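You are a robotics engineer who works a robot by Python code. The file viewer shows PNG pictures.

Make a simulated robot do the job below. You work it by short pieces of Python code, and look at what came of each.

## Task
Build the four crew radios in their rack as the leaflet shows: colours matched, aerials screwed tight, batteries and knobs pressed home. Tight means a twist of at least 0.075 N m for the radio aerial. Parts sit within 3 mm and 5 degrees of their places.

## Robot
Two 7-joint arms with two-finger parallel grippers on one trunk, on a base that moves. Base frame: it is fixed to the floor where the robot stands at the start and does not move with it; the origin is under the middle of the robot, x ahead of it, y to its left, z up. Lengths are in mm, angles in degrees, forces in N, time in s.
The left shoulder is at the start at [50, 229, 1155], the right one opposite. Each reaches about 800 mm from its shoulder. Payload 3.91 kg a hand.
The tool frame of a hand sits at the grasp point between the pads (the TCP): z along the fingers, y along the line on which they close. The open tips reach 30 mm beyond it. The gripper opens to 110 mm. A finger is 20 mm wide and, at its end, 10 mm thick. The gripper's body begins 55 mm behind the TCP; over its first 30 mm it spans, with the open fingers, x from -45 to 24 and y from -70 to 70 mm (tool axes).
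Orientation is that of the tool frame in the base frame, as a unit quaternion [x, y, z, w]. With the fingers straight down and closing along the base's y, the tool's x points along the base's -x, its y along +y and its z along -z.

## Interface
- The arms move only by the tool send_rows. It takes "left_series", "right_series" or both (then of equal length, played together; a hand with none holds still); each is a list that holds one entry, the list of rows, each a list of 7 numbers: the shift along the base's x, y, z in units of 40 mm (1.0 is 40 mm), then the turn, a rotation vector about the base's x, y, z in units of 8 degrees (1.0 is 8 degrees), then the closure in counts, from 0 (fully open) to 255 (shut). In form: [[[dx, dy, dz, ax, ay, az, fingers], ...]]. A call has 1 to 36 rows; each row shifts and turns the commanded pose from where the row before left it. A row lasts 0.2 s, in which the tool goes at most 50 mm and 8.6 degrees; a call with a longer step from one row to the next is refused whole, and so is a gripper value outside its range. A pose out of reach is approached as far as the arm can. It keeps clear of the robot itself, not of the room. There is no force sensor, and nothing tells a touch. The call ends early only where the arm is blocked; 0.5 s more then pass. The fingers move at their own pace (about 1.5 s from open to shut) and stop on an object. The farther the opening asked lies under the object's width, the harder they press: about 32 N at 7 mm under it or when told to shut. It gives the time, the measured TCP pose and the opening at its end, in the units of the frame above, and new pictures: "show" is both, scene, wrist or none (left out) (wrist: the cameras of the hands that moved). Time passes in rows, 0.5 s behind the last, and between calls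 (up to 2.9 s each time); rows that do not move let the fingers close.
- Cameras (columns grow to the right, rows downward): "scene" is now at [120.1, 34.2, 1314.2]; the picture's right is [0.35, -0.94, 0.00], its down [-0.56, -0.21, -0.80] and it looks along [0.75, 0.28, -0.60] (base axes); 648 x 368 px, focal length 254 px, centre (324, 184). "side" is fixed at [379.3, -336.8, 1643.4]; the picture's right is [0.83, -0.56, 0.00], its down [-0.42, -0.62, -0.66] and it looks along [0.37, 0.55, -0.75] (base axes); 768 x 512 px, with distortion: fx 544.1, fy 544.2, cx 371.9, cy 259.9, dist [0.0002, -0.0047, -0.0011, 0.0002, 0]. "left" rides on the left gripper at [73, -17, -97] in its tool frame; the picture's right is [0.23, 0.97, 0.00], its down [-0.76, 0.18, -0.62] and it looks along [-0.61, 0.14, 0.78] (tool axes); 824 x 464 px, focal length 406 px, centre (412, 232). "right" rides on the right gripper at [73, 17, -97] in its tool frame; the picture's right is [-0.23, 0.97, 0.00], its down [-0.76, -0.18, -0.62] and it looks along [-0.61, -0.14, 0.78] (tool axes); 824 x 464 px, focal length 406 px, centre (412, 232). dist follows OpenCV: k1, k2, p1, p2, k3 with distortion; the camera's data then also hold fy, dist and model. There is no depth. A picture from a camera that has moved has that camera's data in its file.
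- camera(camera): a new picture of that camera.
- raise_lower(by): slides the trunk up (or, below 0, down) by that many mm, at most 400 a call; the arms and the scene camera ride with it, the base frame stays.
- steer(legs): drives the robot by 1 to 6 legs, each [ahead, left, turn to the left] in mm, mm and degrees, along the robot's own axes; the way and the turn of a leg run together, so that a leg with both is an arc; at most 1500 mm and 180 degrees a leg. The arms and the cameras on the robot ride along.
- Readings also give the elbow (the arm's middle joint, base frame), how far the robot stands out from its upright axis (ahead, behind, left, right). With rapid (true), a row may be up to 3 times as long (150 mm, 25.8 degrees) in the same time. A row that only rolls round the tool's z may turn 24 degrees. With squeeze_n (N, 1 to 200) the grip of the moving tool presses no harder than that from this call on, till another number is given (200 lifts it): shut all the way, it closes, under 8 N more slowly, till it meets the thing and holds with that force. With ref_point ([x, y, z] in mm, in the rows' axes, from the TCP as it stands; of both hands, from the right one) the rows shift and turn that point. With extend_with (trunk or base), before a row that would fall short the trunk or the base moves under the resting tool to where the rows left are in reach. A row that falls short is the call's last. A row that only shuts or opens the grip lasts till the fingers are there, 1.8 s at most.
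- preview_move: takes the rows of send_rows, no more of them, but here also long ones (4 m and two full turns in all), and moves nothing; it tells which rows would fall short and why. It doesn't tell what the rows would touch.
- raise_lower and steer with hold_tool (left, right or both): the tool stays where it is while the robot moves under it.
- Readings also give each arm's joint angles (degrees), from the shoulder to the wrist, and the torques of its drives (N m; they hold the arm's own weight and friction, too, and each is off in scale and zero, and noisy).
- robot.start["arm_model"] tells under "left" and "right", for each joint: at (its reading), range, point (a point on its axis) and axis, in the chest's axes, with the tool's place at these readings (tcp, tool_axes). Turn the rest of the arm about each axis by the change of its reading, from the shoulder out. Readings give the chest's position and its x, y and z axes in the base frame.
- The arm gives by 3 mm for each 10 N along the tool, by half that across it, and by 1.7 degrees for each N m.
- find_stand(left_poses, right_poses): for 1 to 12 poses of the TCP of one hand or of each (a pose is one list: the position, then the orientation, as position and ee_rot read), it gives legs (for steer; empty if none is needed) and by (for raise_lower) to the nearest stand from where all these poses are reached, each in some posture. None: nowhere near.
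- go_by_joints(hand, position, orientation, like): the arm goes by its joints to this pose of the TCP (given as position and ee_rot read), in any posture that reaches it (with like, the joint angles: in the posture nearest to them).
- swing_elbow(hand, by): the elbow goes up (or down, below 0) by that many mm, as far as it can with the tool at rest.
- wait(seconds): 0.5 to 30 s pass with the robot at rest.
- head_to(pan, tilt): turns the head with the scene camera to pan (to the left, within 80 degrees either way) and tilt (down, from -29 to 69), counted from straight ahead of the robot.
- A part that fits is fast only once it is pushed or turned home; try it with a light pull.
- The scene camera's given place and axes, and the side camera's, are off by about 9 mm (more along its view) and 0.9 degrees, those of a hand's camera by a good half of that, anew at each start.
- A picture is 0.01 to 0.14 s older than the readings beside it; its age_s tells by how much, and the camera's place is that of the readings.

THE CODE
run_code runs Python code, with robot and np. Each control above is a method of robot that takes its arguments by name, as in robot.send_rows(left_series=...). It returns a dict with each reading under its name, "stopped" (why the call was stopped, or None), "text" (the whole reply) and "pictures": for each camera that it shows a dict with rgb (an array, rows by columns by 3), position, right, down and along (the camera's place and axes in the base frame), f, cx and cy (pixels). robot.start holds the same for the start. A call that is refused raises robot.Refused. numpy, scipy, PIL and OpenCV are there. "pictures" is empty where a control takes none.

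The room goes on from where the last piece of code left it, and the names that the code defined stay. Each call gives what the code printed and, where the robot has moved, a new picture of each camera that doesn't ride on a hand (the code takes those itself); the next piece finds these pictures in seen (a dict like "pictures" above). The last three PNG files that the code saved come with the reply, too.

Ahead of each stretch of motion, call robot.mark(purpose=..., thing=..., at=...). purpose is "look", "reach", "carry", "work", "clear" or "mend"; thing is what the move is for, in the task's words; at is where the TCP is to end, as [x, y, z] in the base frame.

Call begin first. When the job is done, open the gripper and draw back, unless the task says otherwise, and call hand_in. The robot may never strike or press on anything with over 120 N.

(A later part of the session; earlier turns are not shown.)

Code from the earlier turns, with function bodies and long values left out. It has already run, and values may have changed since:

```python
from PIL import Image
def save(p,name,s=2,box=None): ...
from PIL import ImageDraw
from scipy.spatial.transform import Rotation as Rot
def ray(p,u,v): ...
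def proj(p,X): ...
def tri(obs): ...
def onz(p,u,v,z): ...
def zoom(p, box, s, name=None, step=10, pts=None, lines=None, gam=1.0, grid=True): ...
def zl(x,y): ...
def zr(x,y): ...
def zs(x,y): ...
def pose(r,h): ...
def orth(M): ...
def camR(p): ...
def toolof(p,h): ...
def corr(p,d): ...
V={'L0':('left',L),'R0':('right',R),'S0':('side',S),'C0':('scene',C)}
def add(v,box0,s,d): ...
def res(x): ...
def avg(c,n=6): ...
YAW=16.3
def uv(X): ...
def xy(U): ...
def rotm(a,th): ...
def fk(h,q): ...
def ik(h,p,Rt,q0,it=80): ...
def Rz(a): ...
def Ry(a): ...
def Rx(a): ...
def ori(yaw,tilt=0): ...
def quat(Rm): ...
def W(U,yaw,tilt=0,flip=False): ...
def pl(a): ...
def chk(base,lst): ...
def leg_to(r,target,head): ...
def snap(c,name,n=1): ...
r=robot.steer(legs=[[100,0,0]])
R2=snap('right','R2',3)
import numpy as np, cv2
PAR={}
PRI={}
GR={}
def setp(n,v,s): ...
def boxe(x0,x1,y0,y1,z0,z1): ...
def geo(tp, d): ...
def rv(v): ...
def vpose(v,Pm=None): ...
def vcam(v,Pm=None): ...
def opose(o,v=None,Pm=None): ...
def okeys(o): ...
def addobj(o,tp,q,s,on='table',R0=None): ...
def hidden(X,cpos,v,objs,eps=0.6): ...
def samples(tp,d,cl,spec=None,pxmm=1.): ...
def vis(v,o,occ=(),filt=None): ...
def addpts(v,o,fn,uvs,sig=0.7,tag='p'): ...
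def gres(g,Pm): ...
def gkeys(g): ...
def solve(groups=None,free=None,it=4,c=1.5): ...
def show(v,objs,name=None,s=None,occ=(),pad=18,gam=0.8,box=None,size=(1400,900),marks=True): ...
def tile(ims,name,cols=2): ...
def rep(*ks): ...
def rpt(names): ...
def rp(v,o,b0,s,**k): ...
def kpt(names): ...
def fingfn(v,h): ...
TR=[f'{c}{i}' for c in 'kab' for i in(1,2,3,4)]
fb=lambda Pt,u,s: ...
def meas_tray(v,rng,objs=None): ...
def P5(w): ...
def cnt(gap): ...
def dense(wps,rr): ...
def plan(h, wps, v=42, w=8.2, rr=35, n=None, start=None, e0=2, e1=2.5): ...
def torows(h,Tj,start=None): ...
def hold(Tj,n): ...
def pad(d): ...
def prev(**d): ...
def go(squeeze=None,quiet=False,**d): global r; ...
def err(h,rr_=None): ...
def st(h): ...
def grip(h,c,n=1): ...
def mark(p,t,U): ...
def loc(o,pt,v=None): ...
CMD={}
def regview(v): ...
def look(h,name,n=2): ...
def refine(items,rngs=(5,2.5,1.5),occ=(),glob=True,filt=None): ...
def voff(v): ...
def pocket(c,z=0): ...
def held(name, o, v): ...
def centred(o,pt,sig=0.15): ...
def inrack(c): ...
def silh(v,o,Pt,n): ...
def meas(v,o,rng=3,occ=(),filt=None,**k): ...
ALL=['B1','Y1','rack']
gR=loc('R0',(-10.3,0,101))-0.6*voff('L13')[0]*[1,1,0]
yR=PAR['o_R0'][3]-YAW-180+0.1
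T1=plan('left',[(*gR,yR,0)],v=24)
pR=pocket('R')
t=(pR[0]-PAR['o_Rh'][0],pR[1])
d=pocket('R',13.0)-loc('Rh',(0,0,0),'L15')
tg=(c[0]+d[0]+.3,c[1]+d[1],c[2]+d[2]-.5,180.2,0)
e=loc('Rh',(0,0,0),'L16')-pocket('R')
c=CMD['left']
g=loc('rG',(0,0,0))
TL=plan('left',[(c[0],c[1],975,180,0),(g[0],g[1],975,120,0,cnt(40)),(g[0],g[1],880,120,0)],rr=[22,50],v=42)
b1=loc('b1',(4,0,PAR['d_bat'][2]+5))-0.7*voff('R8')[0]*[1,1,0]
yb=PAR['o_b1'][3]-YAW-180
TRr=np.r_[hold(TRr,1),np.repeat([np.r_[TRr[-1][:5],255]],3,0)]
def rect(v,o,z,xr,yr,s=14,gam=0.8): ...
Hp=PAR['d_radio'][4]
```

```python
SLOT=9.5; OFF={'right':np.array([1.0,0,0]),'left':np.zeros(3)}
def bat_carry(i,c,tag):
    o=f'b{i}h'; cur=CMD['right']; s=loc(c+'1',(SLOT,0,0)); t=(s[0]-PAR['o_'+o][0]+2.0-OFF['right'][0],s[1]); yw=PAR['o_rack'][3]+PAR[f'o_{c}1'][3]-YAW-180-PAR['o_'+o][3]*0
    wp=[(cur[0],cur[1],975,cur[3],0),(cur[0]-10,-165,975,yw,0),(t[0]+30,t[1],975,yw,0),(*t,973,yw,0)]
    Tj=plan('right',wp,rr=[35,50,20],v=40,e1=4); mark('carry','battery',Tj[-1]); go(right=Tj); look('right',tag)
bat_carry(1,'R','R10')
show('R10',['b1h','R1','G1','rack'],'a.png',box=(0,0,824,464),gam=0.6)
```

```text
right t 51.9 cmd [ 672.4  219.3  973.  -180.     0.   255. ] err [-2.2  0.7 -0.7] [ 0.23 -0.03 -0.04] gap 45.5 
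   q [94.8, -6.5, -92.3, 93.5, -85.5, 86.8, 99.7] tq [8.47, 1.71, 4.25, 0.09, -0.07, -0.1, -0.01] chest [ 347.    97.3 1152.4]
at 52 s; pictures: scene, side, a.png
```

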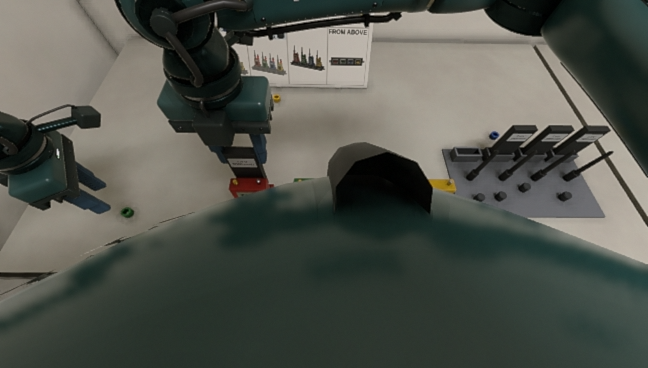

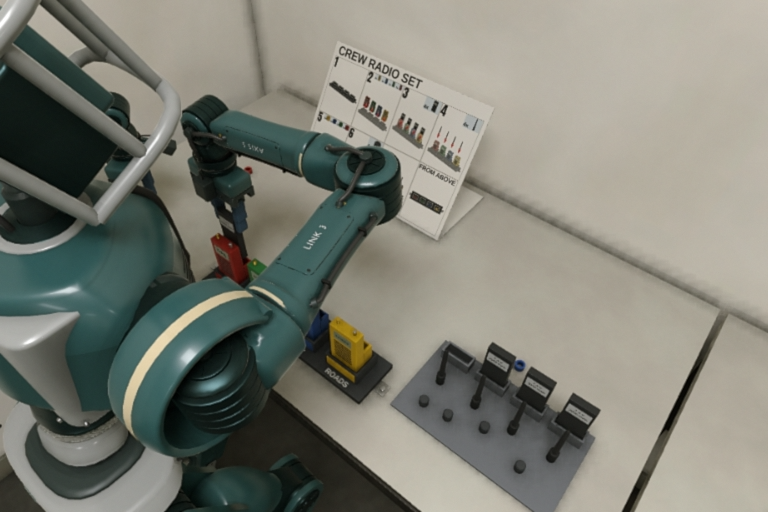

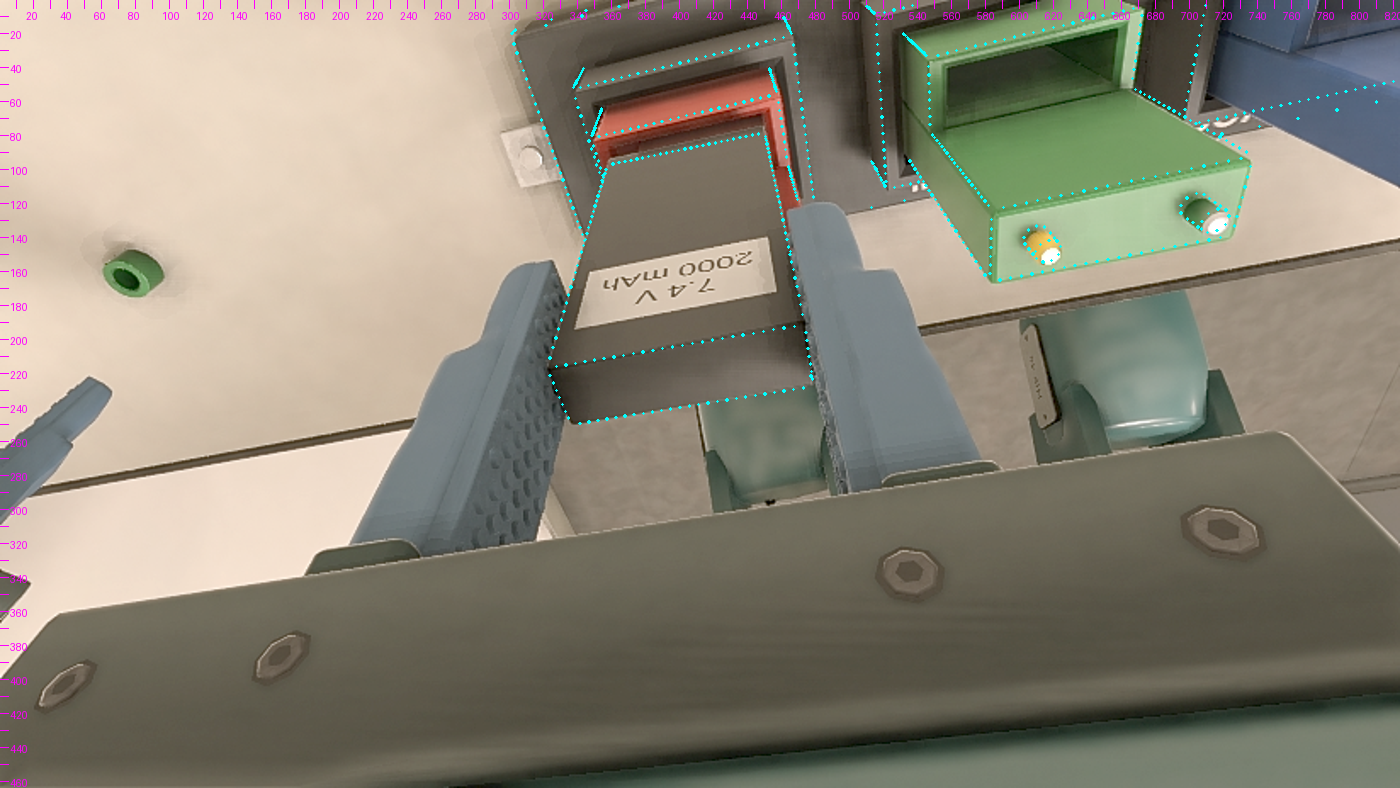

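```python
for i in(1,2,3,4): PRI[f'o_b{i}'][1][2]=3
PRI['o_b1h'][1][2]=5
refine([('R10','R1'),('R10','G1'),('R10','rack')],rngs=(4,2,1.5),occ=ALL+['b1h'],glob=False)
zoom(V['R10'][1],(330,20,490,130),8,'a.png',gam=0.6,pts=vis('R10','b1h')[1])
rep('dv_R10'); print(voff('R10'))
cS=dict(vcam('S0')); cS['rgb']=avg('side',4)['rgb']; t,Rm=opose('b1h','R10')
zoom(cS,(200,190,290,290),9,'b.png',gam=0.7,lines=[proj(cS,np.array(e)@Rm.T+t) for e in geo('bat',PAR['d_bat'])[0]])
```

```text
dv_R10 [ 0.86  0.88  0.35  0.02 -0.06  0.03] +- [0.1  0.11 0.09 0.04 0.04 0.03]
(array([0.04, 0.58, 0.31]), array([ 0.1 , -0.11, -0.01]))
at 52 s; pictures: a.png, b.png
```

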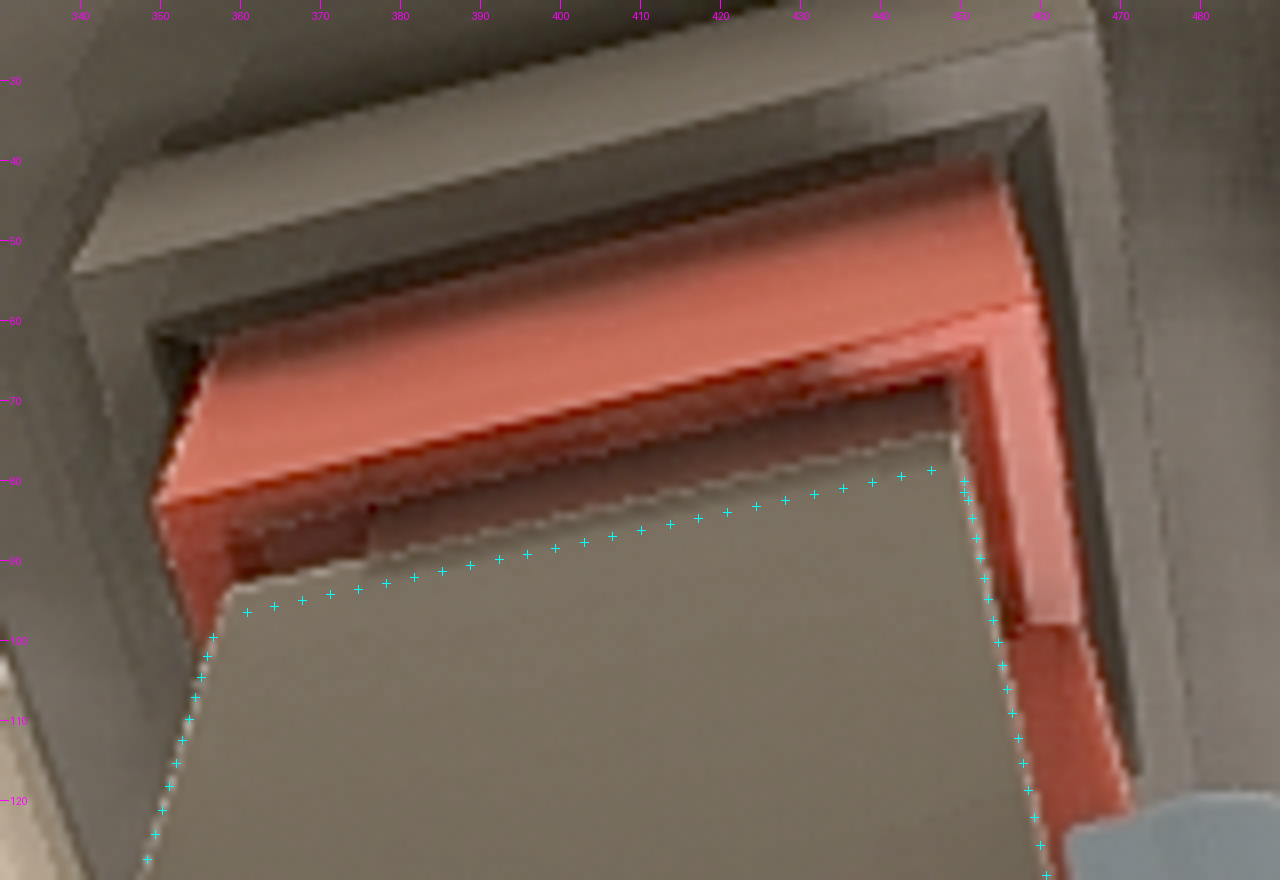

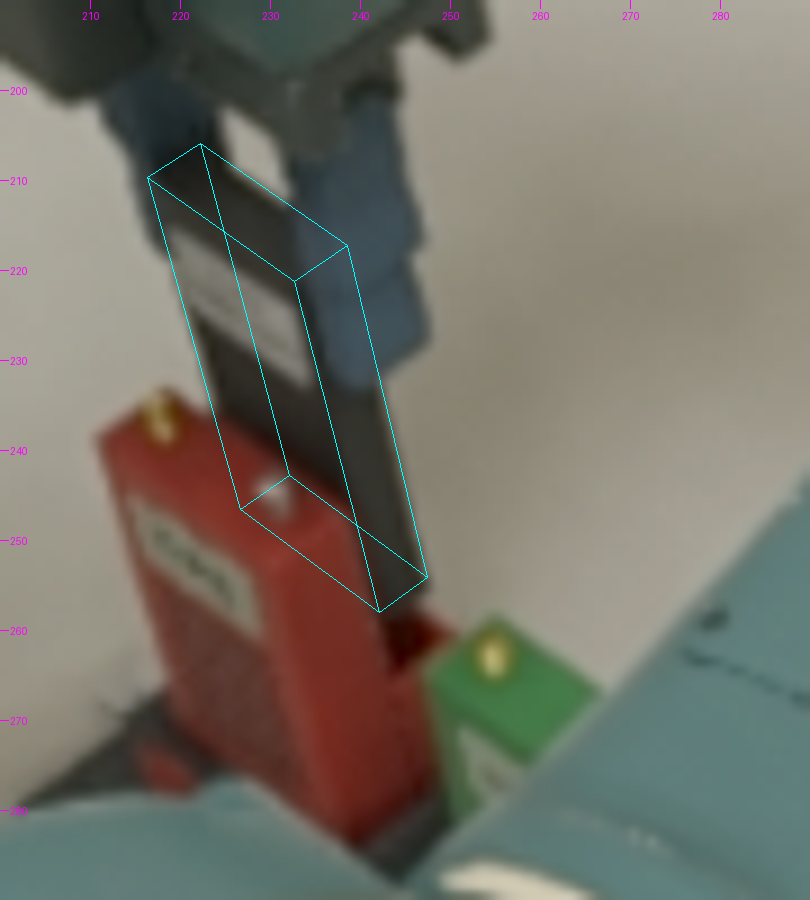

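```python
dH=5.2; PAR['d_bat'][2]+=dH
for i in(1,2,3,4): PAR[f'o_b{i}'][2]-=dH; PRI[f'o_b{i}'][0][2]=2.5; PRI[f'o_b{i}'][1][2]=1
PAR['o_b1h'][2]-=dH; PRI['o_b1h'][0][2]-=dH
# stored samples keep their place: they are linear in the height
for rng in(2.5,1.5):
    meas('R10','b1h',rng,occ=ALL); solve(it=3)
rep('d_bat','o_b1h','o_b1','o_R1','dv_R10','cal_right')
def inobj(o,X): t,Rm=opose(o); return (xy(X)-t)@Rm
def relpose(oh,v,o):
    t,Rm=opose(oh,v); t2,R2=opose(o); return (t-t2)@R2,np.degrees(Rot.from_matrix(R2.T@Rm).as_rotvec())
print(relpose('b1h','R10','R1'))
show('R10',['b1h','R1'],'a.png',gam=0.6,occ=ALL)
```

```text
d_bat [ 45.48  13.45 102.87] +- [0.07 0.05 0.46]
o_b1h [  -4.78   -0.23 -107.07   -0.88   -0.23   -0.15] +- [0.26 0.13 0.6  0.2  0.07 0.12]
o_b1 [816.68   6.12   2.93  16.65   0.     0.  ] +- [0.22 0.21 0.47 0.21 0.   0.  ]
o_R1 [  0.84 150.29  13.56  -0.2    0.14  -0.26] +- [0.14 0.12 0.19 0.18 0.07 0.08]
dv_R10 [ 0.66  0.69  0.17  0.01 -0.05  0.02] +- [0.24 0.2  0.23 0.05 0.05 0.04]
cal_right [ 4.12  2.16  6.39  0.04  0.17 -0.28] +- [0.12 0.24 0.34 0.03 0.03 0.04]
(array([11.47,  0.45, 70.91]), array([-0.43, -0.07, -0.72]))
at 52 s; pictures: a.png
```

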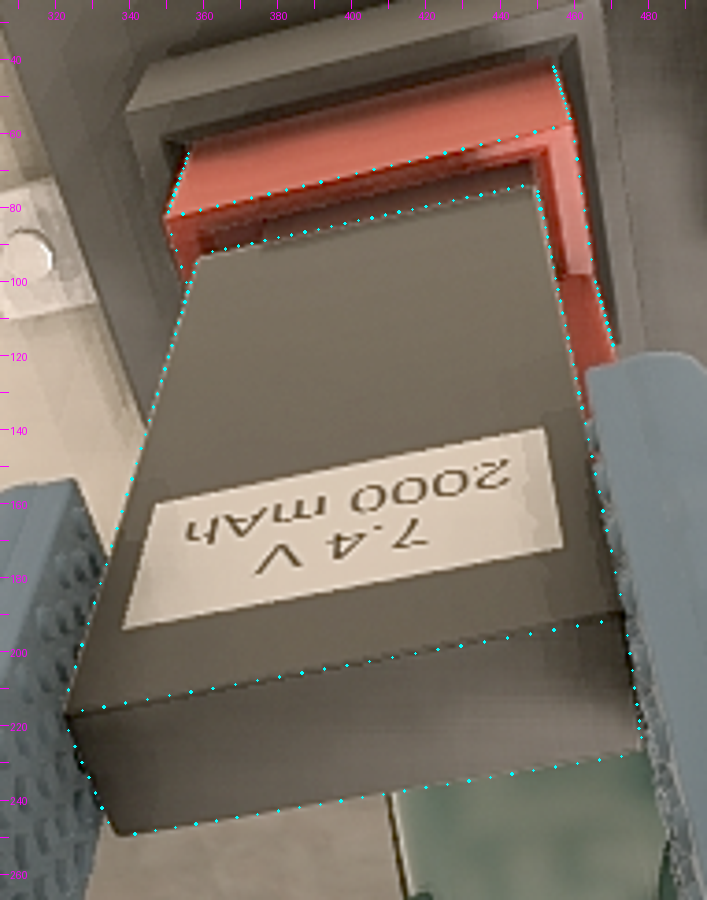

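```python
def force(h,ra,rb):
    # force on the tool (table axes) from the change of the drive torques between two readings
    q=rb[h+'_joint angles']; t,Rr,pts,axs=fk(h,q); J=np.cross(axs,t-pts)/1000
    dt=np.array(rb[h+'_joint torques'])-np.array(ra[h+'_joint torques']); return -np.linalg.lstsq(J[:6],dt[:6],rcond=None)[0]
def check(tag,oh,o,others,h='right',hf=None):
    look(h,tag); occ=ALL+[oh]
    refine([(tag,q) for q in [o]+others],rngs=(5,2.5,1.5),occ=occ,glob=False)
    old=PAR['o_'+oh].copy()
    for rng in(4,2): meas(tag,oh,rng,occ=occ,filt=hf); solve([(tag,oh),('c',oh)],free={'o_'+oh},it=3)
    rp_=relpose(oh,tag,o); print(tag,'rel',rp_[0].round(2),rp_[1].round(2),'slip',(PAR['o_'+oh]-old).round(2),'tool off',voff(tag)[0].round(2))
    PAR['o_'+oh][:]=old; GR.pop((tag,oh),None)
    for q in [o]+others: GR.pop((tag,q),None)
    return rp_
c=CMD['right'].copy(); r0=r
p,a=relpose('b1h','R10','R1'); t=(c[0]+SLOT-p[0],c[1]-p[1]); zs=c[2]-p[2]+4
mark('work','battery into the red radio',(*t,zs))
go(right=plan('right',[(*t,c[2]-5,c[3]+.4,0),(*t,zs,c[3]+.4,0)],v=11,rr=2,e0=3))
print(force('right',r0,r)); check('R11','b1h','R1',['G1','rack'])
show('R11',['b1h','R1','G1'],'a.png',gam=0.6,occ=ALL)
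```

```text
right t 54.0 cmd [ 670.4  218.9  906.1 -179.6    0.   255. ] err [0.6 1.2 5.1] [ 0.15  0.21 -0.1 ] gap 45.5 
   q [89.2, -7.1, -98.6, 92.5, -91.1, 81.5, 99.2] tq [6.59, -0.04, 1.81, 0.57, -0.41, -0.39, -0.04] chest [ 346.5   97.1 1152.4]
[ 1.3  -2.64  8.01]
R11 rel [9.64 0.09 9.85] [-0.06  0.43  0.67] slip [-0.19  0.33  0.79  0.93  0.31  0.51] tool off [0.37 0.26 5.19]
at 54 s; pictures: scene, side, a.png
```

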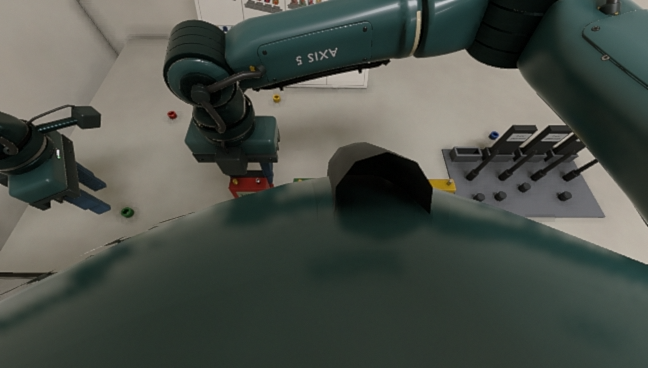

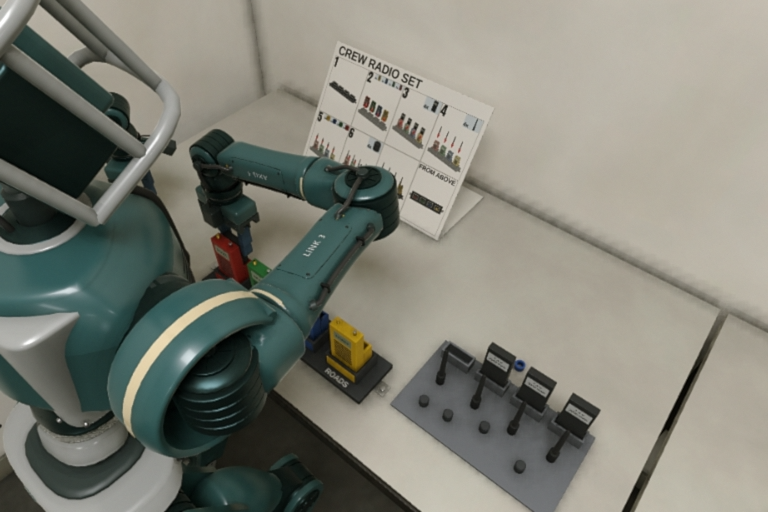

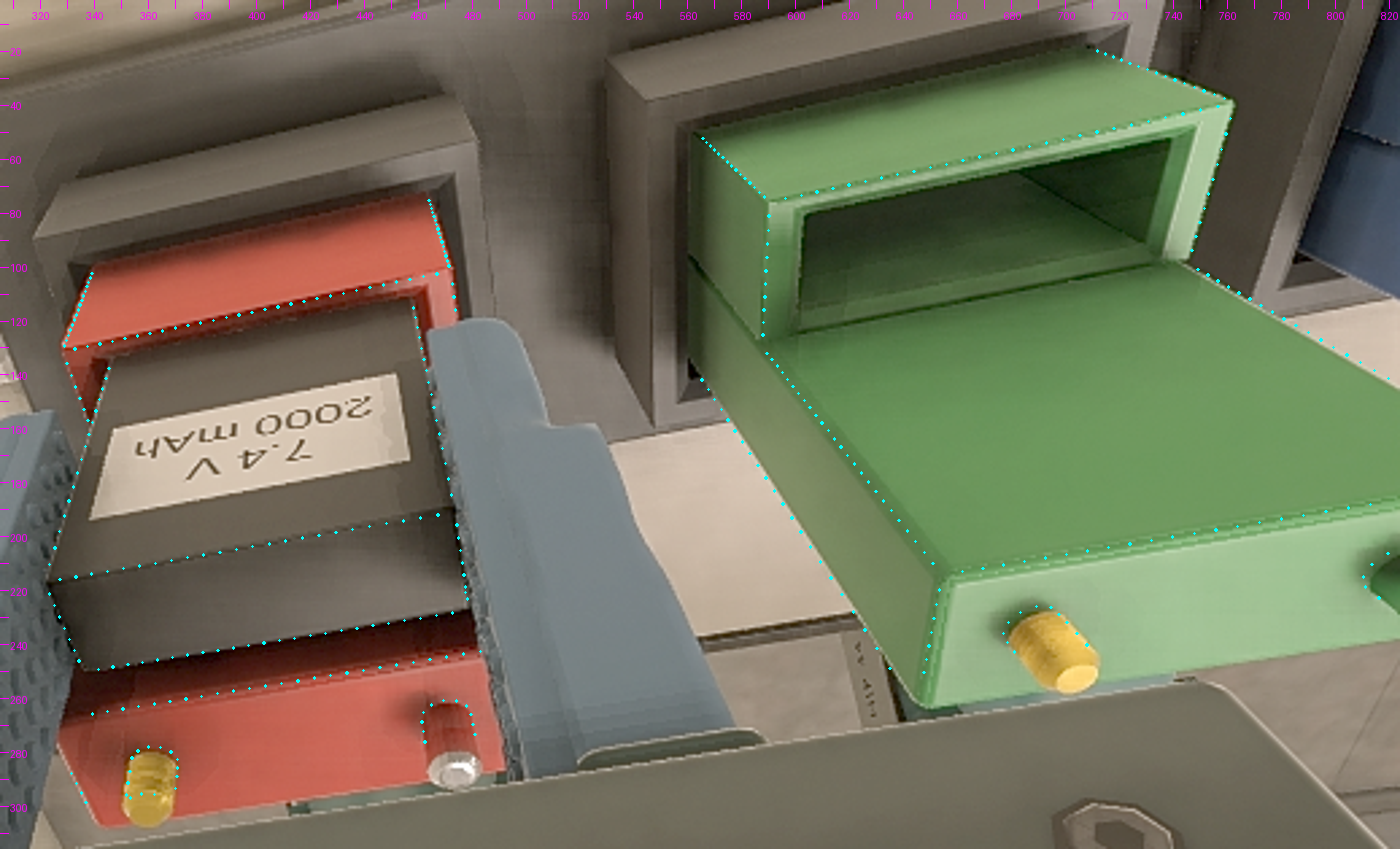

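```python
cam=vcam('R3'); t,Rm=opose('Y0'); cl=(cam['position']-t)@Rm; print(cl)
for yi in(22.8,23.2): print(cl[2]+(58.86-cl[2])*(yi-cl[1])/(4.0-cl[1]))
lines=[proj(cam,np.array([(2.5,23,z),(16.7,23,z)])@Rm.T+t) for z in(0,4,8,12)]
zoom(cam,(425,85,480,195),8,'a.png',lines=lines)
Image.fromarray(R2['rgb']).crop((400,232,480,272)).rotate(180).resize((1280,640),Image.BICUBIC).save('b.png')
```

```text
[  8.01 -75.49 279.8 ]
6.602286268655405
5.490420019052294
at 54 s; pictures: a.png, b.png
```

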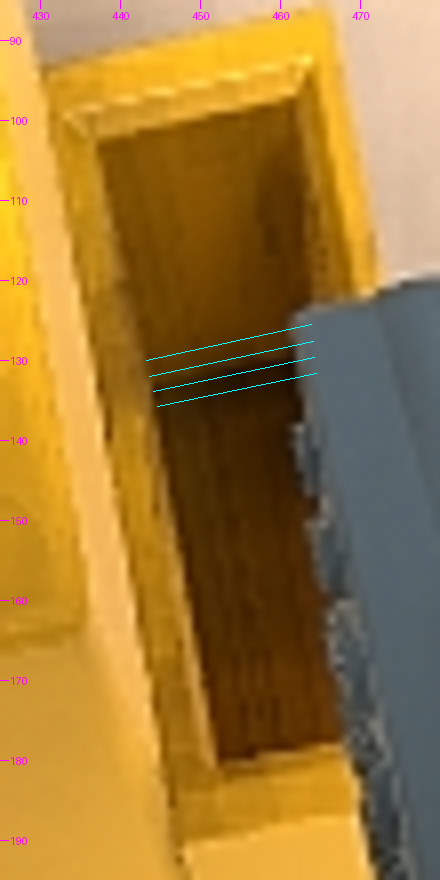

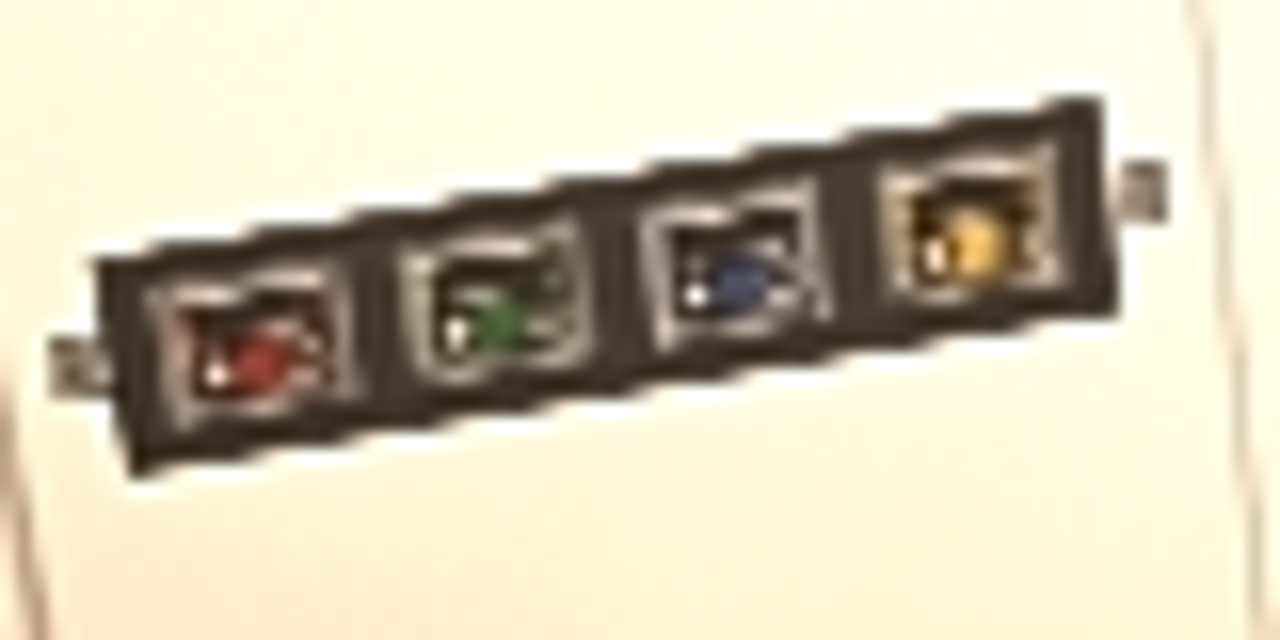

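```python
c=CMD['right'].copy()
go(right=plan('right',[(c[0],c[1],c[2]-6,c[3],0)],v=3))
print(force('right',r0,r)); check('R12','b1h','R1',['G1','rack'])
tile([show(v,['b1h','R1'],gam=0.6,occ=ALL,box=(300,50,510,320),size=(700,900)) for v in('R11','R12')],'a.png')
```

```text
right t 55.0 cmd [ 670.4  218.9  900.1 -179.6    0.   255. ] err [0.8 0.6 7. ] [ 0.24  0.08 -0.1 ] gap 45.5 
   q [88.7, -7.2, -99.0, 92.4, -91.6, 81.0, 99.2] tq [6.11, 1.14, 0.37, 1.26, -0.4, -0.34, 0.03] chest [ 345.2   95.6 1151.8]
[1.76 0.93 9.65]
R12 rel [9.71 0.21 5.28] [-0.06  0.49  0.73] slip [-0.19  0.4   0.68  1.    0.34  0.48] tool off [0.64 0.41 6.72]
at 55 s; pictures: scene, side, a.png
```

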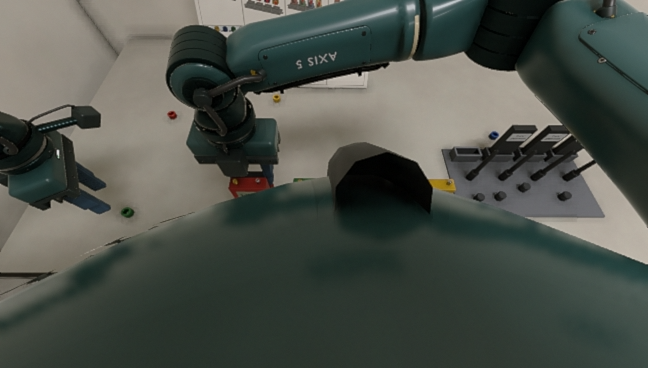

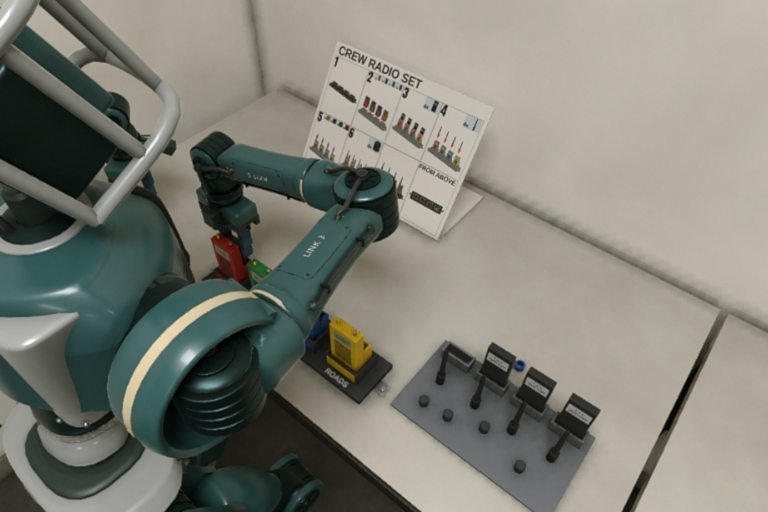

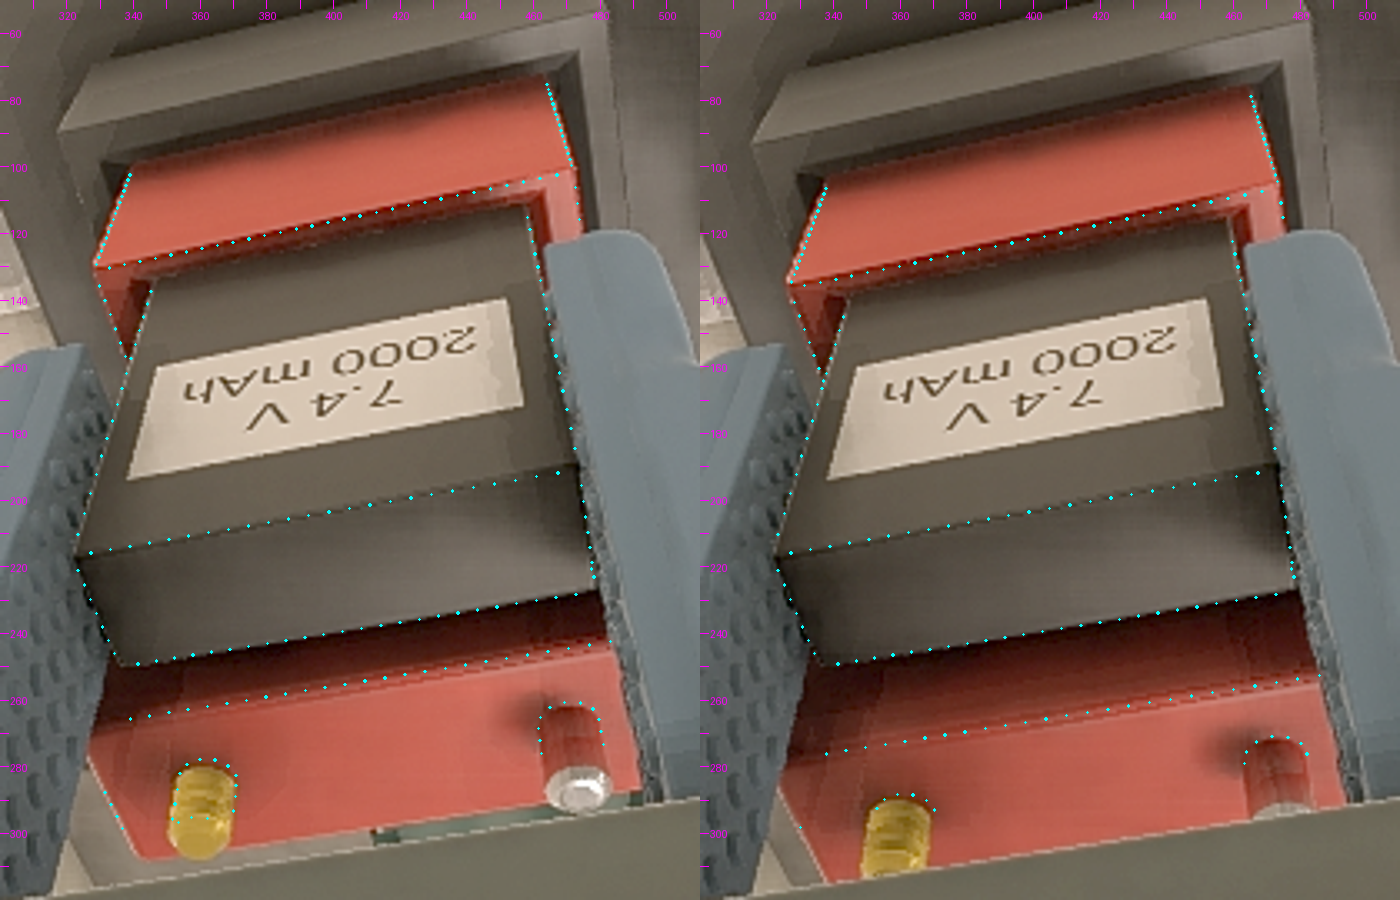

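```python
c=CMD['right'].copy()
go(right=plan('right',[(c[0],c[1],c[2]-4,c[3],0)],v=3))
print(force('right',r0,r)); p13=check('R13','b1h','R1',['G1','rack'])
tile([show(v,['b1h','R1'],gam=0.6,occ=ALL,box=(300,50,510,320),size=(700,900),marks=False) for v in('R12','R13')],'a.png')
```

```text
right t 56.0 cmd [ 670.4  218.9  896.1 -179.6    0.   255. ] err [ 0.8  0.7 10.9] [0.13 0.1  0.03] gap 45.5 
   q [88.7, -7.2, -99.0, 92.3, -91.6, 81.1, 99.1] tq [4.68, -0.46, -0.73, 0.43, -0.51, -0.64, 0.0] chest [ 344.9   95.4 1151.8]
[ 1.1  -3.94 16.17]
R13 rel [9.67 0.24 4.57] [-0.05  0.48  0.8 ] slip [-0.13  0.36  0.71  0.99  0.32  0.45] tool off [0.56 0.43 9.98]
at 56 s; pictures: scene, side, a.png
```

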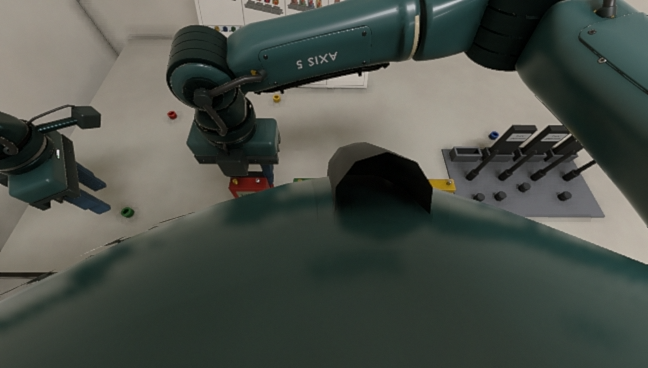

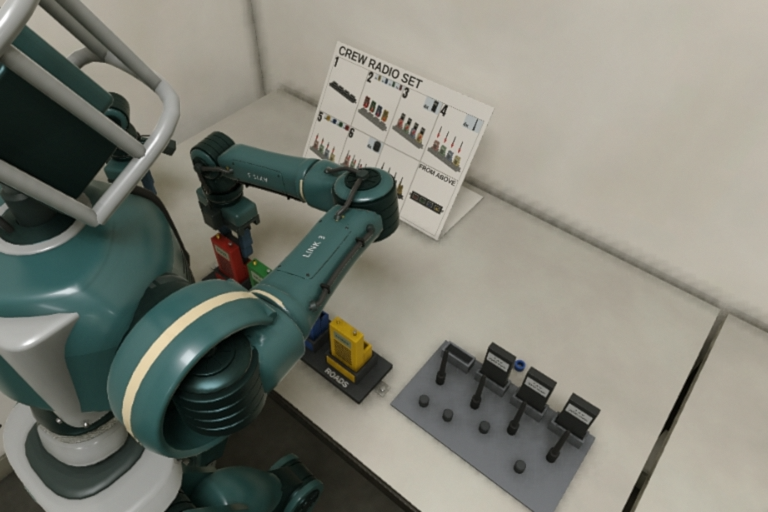

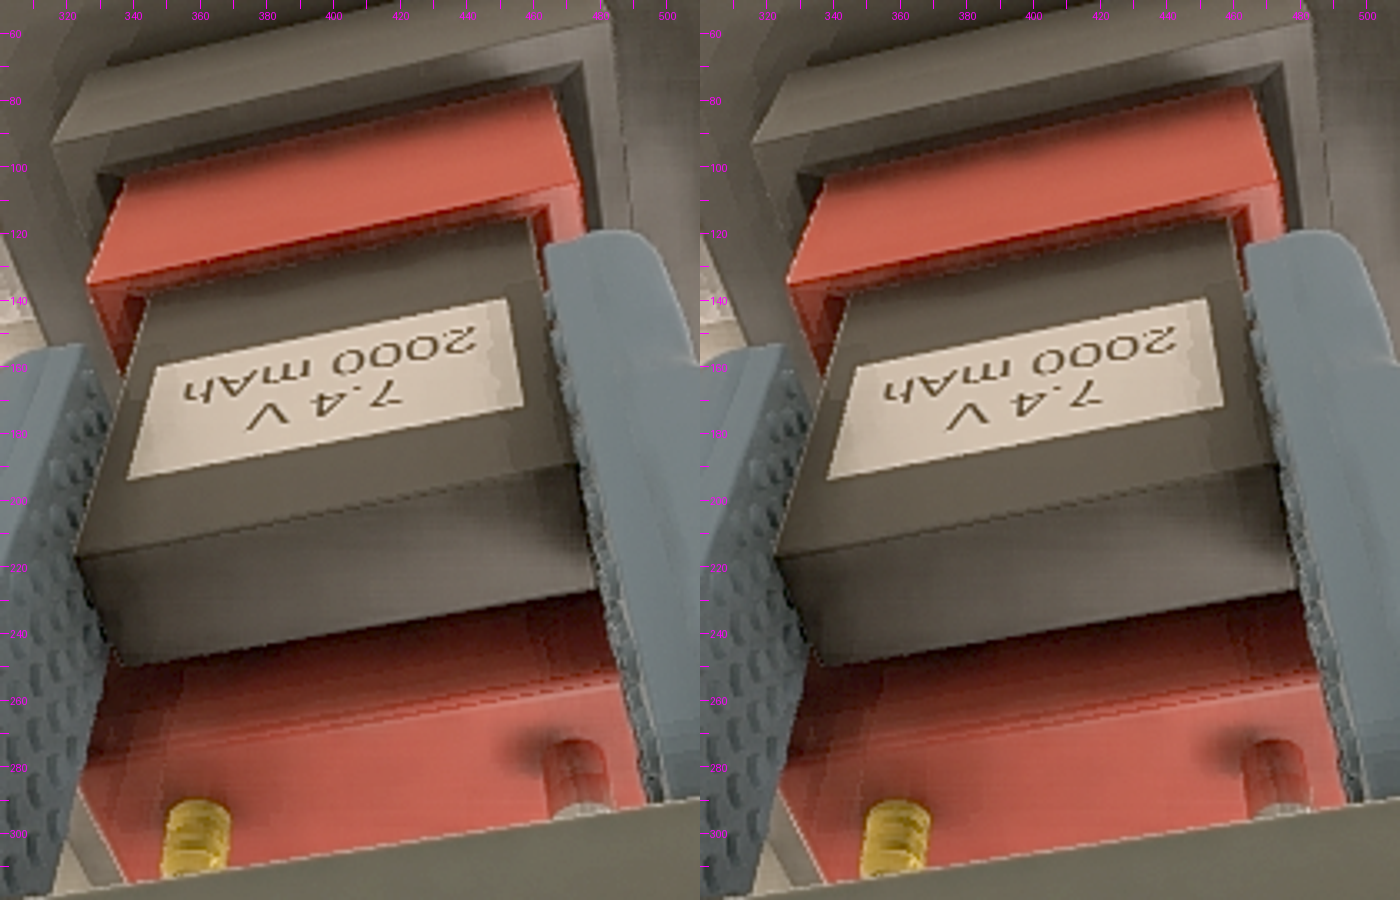

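```python
c=CMD['right'].copy(); mark('work','battery: light pull',(c[0],c[1],910.5))
go(right=plan('right',[(c[0],c[1],910.5,c[3],0)],v=7)); look('right','R14')
def shift(va,vb,box):
    a=cv2.cvtColor(V[va][1]['rgb'],cv2.COLOR_RGB2GRAY).astype(np.float32); b=cv2.cvtColor(V[vb][1]['rgb'],cv2.COLOR_RGB2GRAY).astype(np.float32)
    x0,y0,x1,y1=box; m=14; T=a[y0:y1,x0:x1]; I=b[max(0,y0-m):y1+m,x0-m:x1+m]; s=4
    T=cv2.resize(T,None,fx=s,fy=s,interpolation=cv2.INTER_CUBIC); I=cv2.resize(I,None,fx=s,fy=s,interpolation=cv2.INTER_CUBIC)
    _,q,_,l=cv2.minMaxLoc(cv2.matchTemplate(I,T,cv2.TM_CCOEFF_NORMED)); return (l[0]/s-m,l[1]/s-min(m,y0),round(q,2))
BX={'post':(340,262,385,305),'label':(350,150,450,185),'nb':(670,215,730,270)}
for k,b in BX.items(): print(k,shift('R12','R13',b),shift('R13','R14',b))
tile([show(v,['b1h','R1'],gam=0.6,occ=ALL,box=(300,50,510,320),size=(700,900),marks=False) for v in('R13','R14')],'a.png')
```

```text
right t 57.1 cmd [ 670.4  218.9  910.5 -179.6    0.   255. ] err [-0.2 -0.8  0. ] [0.13 0.1  0.03] gap 45.5 
   q [89.3, -6.9, -98.6, 93.0, -91.3, 81.4, 99.5] tq [9.34, 1.43, 4.78, 1.06, -0.19, -0.21, 0.04] chest [ 347.    96.3 1151.3]
post (-0.25, 0.0, 0.96) (0.25, 0.0, 0.96)
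label (0.0, 0.0, 1.0) (0.0, 0.0, 1.0)
nb (0.0, 0.25, 0.98) (-12.25, -2.5, 0.59)
at 57 s; pictures: scene, side, a.png
```

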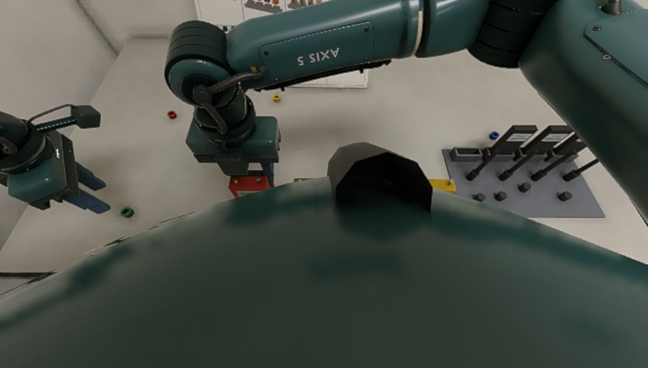

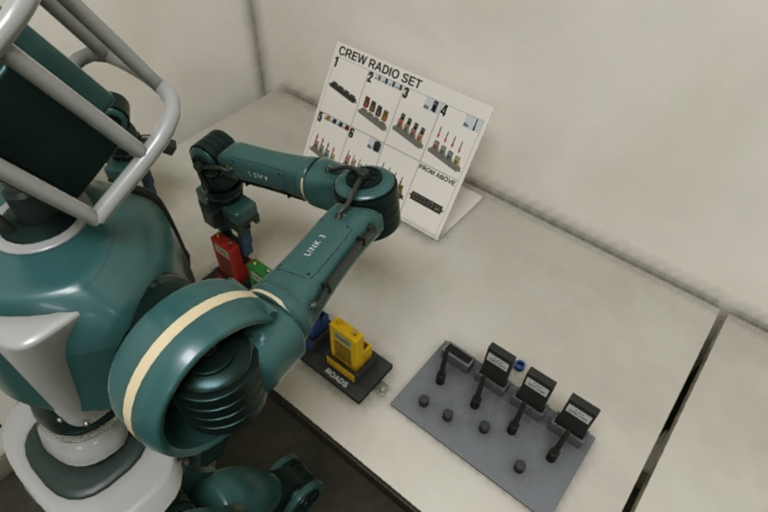

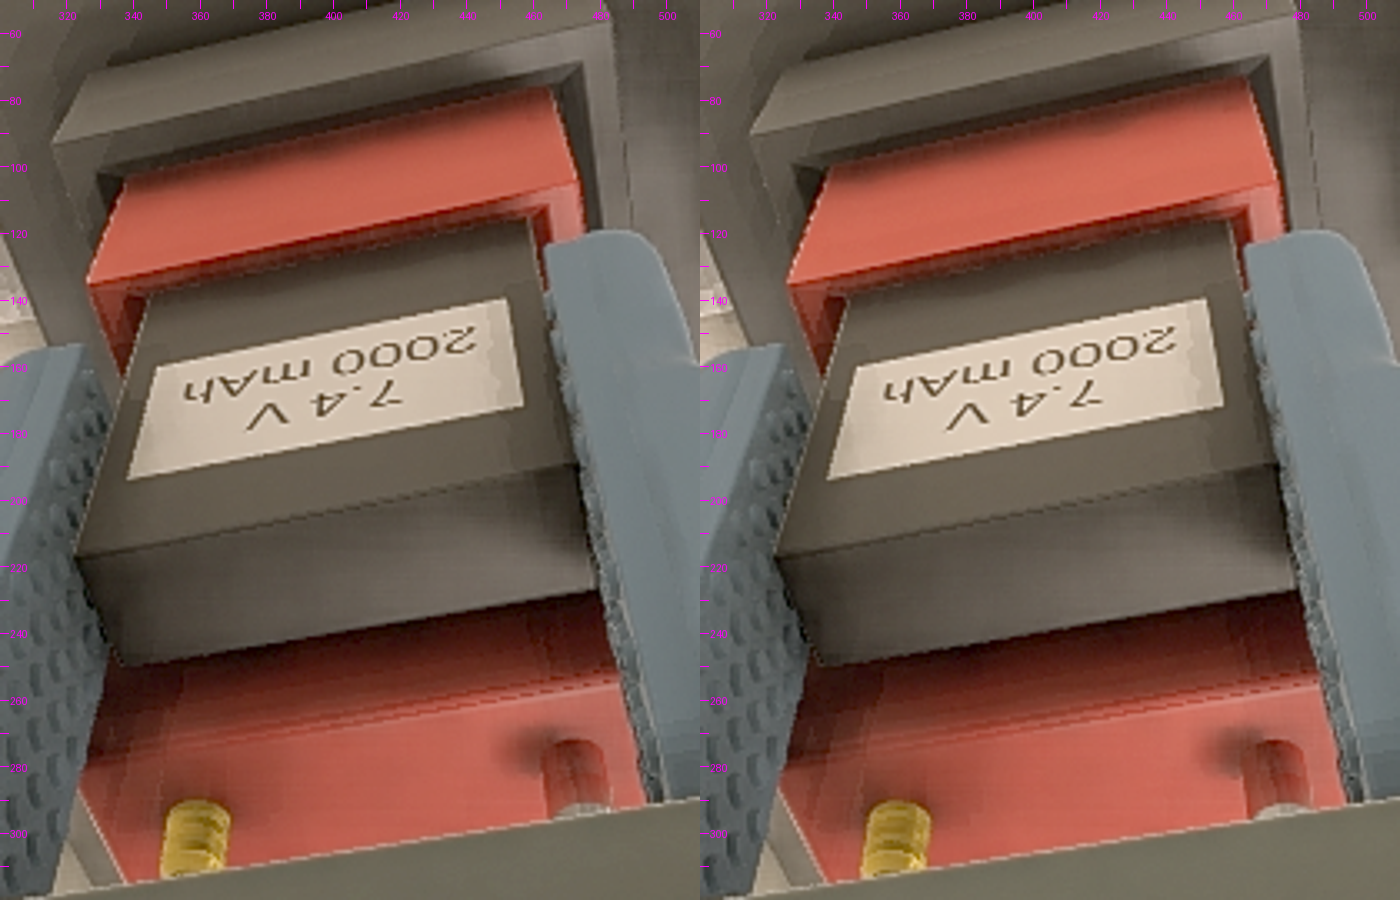

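```python
def bat_release(z):
    c=CMD['right'].copy(); mark('clear','battery',(c[0],c[1],965))
    Tj=plan('right',[(c[0],c[1],z,c[3],0)],v=6); go(right=np.r_[Tj,[np.r_[Tj[-1][:5],cnt(62)]]],quiet=True)
def withbat(c):
    o=c+'b'; addobj(o,'radio',PAR['o_'+c+'1'],(1,1,.3,1,.15,.15),on='rack'); addobj('bat'+c,'bat',[SLOT,0,5,0,0,0],(.3,.3,2,.3,.1,.1),on=o)
    ALL.remove(c+'1'); ALL.extend([o,'bat'+c])
def bat_fetch(i,tag):
    c=CMD['right'].copy(); b=loc(f'b{i}',(4,0,PAR['d_bat'][2]+5))-[1.2,0,0]; yb=PAR[f'o_b{i}'][3]-YAW-180
    Tj=plan('right',[(c[0],c[1],962,c[3],0),(c[0]+60,c[1]-30,962,c[3],0),(b[0],b[1],962,yb,0),(*b,yb,0)],rr=[25,40,25],v=42,e1=4)
    mark('reach','battery',b); go(right=np.r_[Tj,[np.r_[Tj[-1][:5],255]]]); look('right',tag)
    o=f'b{i}h'; held(o,f'b{i}',tag); centred(o,lambda d:(0,0,85)); refine([(tag,o)],rngs=(5,3,1.5),filt=fb,glob=False); rep('o_'+o)
def bat_align(i,c,tag,others):
    o=f'b{i}h'
    refine([(tag,q) for q in[c+'1']+others],rngs=(4,2,1.5),occ=ALL+[o],glob=False)
    for rng in(3,1.5): meas(tag,o,rng,occ=ALL); solve(it=2)
    p,a=relpose(o,tag,c+'1'); print('align',p,a,voff(tag)[0]); rep('o_'+o,'d_bat'); return p,a
bat_release(905.8); withbat('R'); look('right','R15')
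bat_fetch(2,'R16')
bat_carry(2,'G','R17'); p,a=bat_align(2,'G','R17',['B1','rack'])
show('R17',['b2h','G1','B1','Rb','batR'],'a.png',gam=0.6,occ=ALL,box=(100,0,824,320))
```

```text
right t 63.4 cmd [ 788.2 -295.3  892.1 -179.7    0.   255. ] err [ 2.   1.2 -1.2] [ 0.11 -0.02  0.09] gap 45.6 
   q [86.0, 69.3, -98.5, 97.5, -93.0, 78.0, 28.0] tq [7.34, 1.52, 3.96, 1.17, -0.08, -0.14, 0.02] chest [ 347.4   96.1 1155.7]
o_b2h [  -3.65   -0.4  -106.75    0.3    -0.18   -0.11] +- [0.47 0.21 0.2  0.29 0.13 0.28]
right t 67.1 cmd [ 670.8  119.1  973.  -180.     0.   255. ] err [ 0.3  1.1 -0.6] [ 0.11 -0.02  0.33] gap 45.6 
   q [94.8, 12.0, -92.8, 112.4, -86.3, 86.5, 99.6] tq [9.0, 0.9, 4.19, 0.64, -0.06, -0.03, 0.01] chest [ 346.6   96.7 1154.6]
align [10.52 -0.2  71.46] [-0.24  0.26  0.55] [-0.11 -0.21  0.11]
o_b2h [  -3.61   -0.4  -106.51    0.26   -0.2    -0.01] +- [0.23 0.12 0.5  0.19 0.06 0.11]
d_bat [ 45.5   13.48 102.8 ] +- [0.07 0.04 0.4 ]
at 67 s; pictures: scene, side, a.png
```

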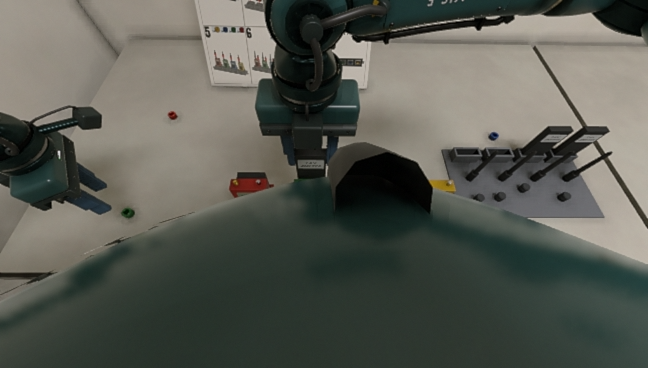

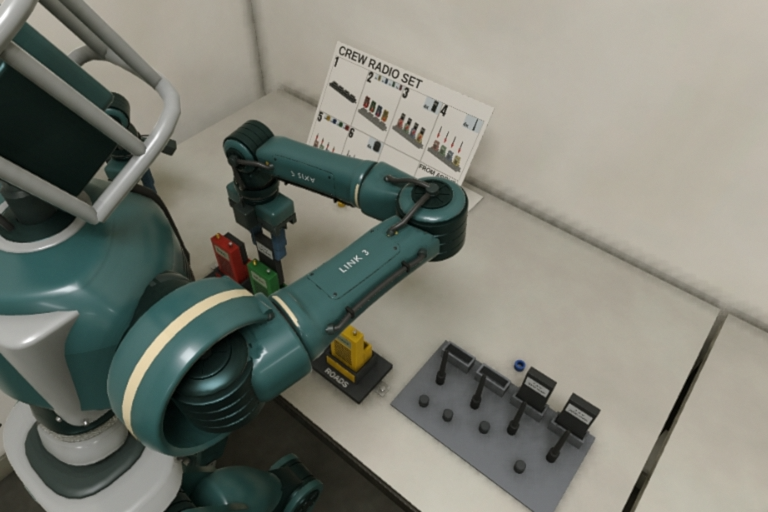

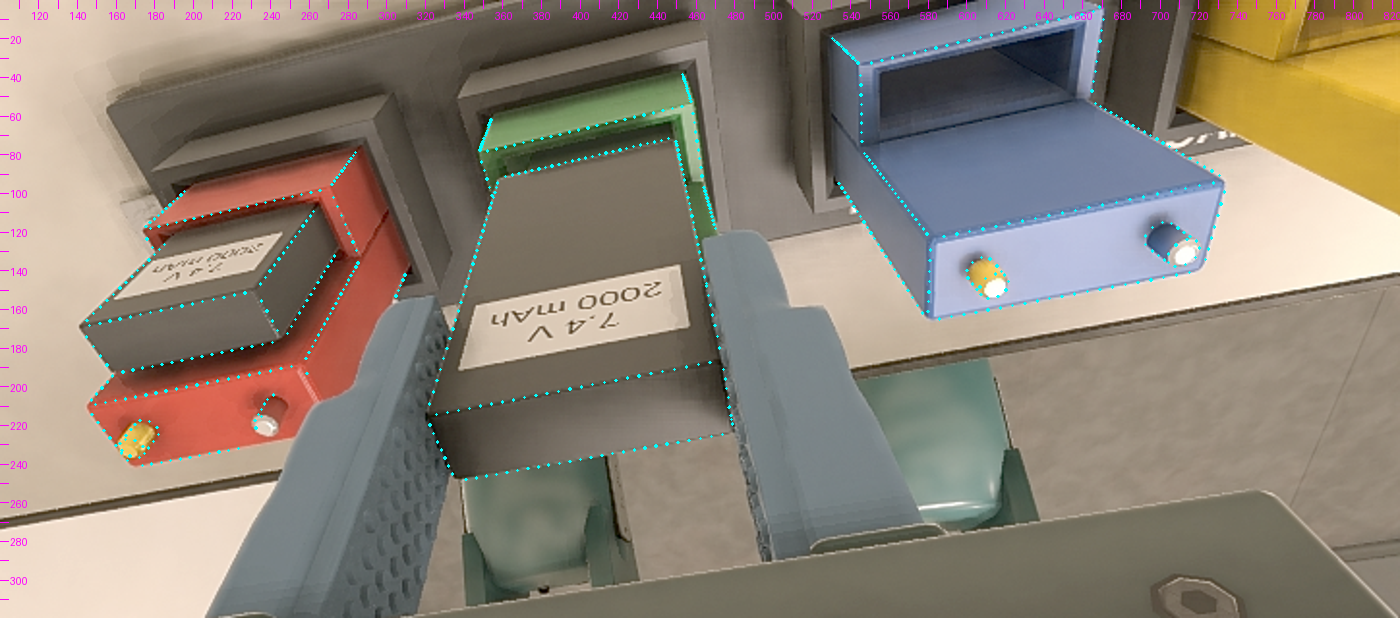

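```python
def bat_insert(i,c_,p,a,tags,others):
    o=f'b{i}h'; c=CMD['right'].copy(); t=(c[0]+SLOT-p[0],c[1]-p[1]); zs=c[2]-p[2]+4.5; yw=c[3]-0.6*a[2]
    mark('work','battery: press home',(*t,zs))
    T1=plan('right',[(*t,c[2]-5,yw,0),(*t,zs+8,yw,0)],v=12,rr=2,e0=3,e1=1.3); T2=plan('right',[(*t,zs-9.5,yw,0)],v=5,start=T1[-1],e0=1)
    go(right=np.r_[T1,T2]); q,_=check(tags[0],o,c_+'1',others)
    assert q[2]<6.5
    mark('work','battery: light pull',(*t,zs+4))
    go(right=plan('right',[(*t,zs+4,yw,0)],v=7),quiet=True); look('right',tags[1])
    s={k:shift(tags[0],tags[1],b) for k,b in BX.items()}; print(s,'vs first',shift('R13',tags[0],BX['post']),shift('R13',tags[0],BX['label']))
    tile([show(v,[o,c_+'1'],gam=0.6,occ=ALL,box=(300,50,510,320),size=(600,700),marks=False) for v in tags],'a.png')
    return zs,s
zs,s=bat_insert(2,'G',p,a,['R18','R19'],['B1','rack'])
```

```text
right t 69.5 cmd [ 669.8  119.3  896.5 -180.3    0.   255. ] err [0.1 0.8 8.8] [ 0.11 -0.02  0.19] gap 45.6 
   q [89.9, 11.0, -100.4, 111.1, -93.8, 80.3, 100.3] tq [4.07, -0.49, -1.03, 0.17, -0.8, -0.7, -0.05] chest [ 346.1   94.9 1151.4]
R18 rel [9.64 0.26 3.7 ] [-0.08  0.43  0.13] slip [-0.21  0.29  0.57  0.05  0.15  0.35] tool off [ 0.12 -0.15  8.25]
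{'post': (0.0, 0.25, 0.98), 'label': (0.0, 0.0, 1.0), 'nb': (-8.5, -4.75, 0.74)} vs first (0.0, -1.25, 0.93) (-1.0, -2.0, 0.98)
at 71 s; pictures: scene, side, a.png
```

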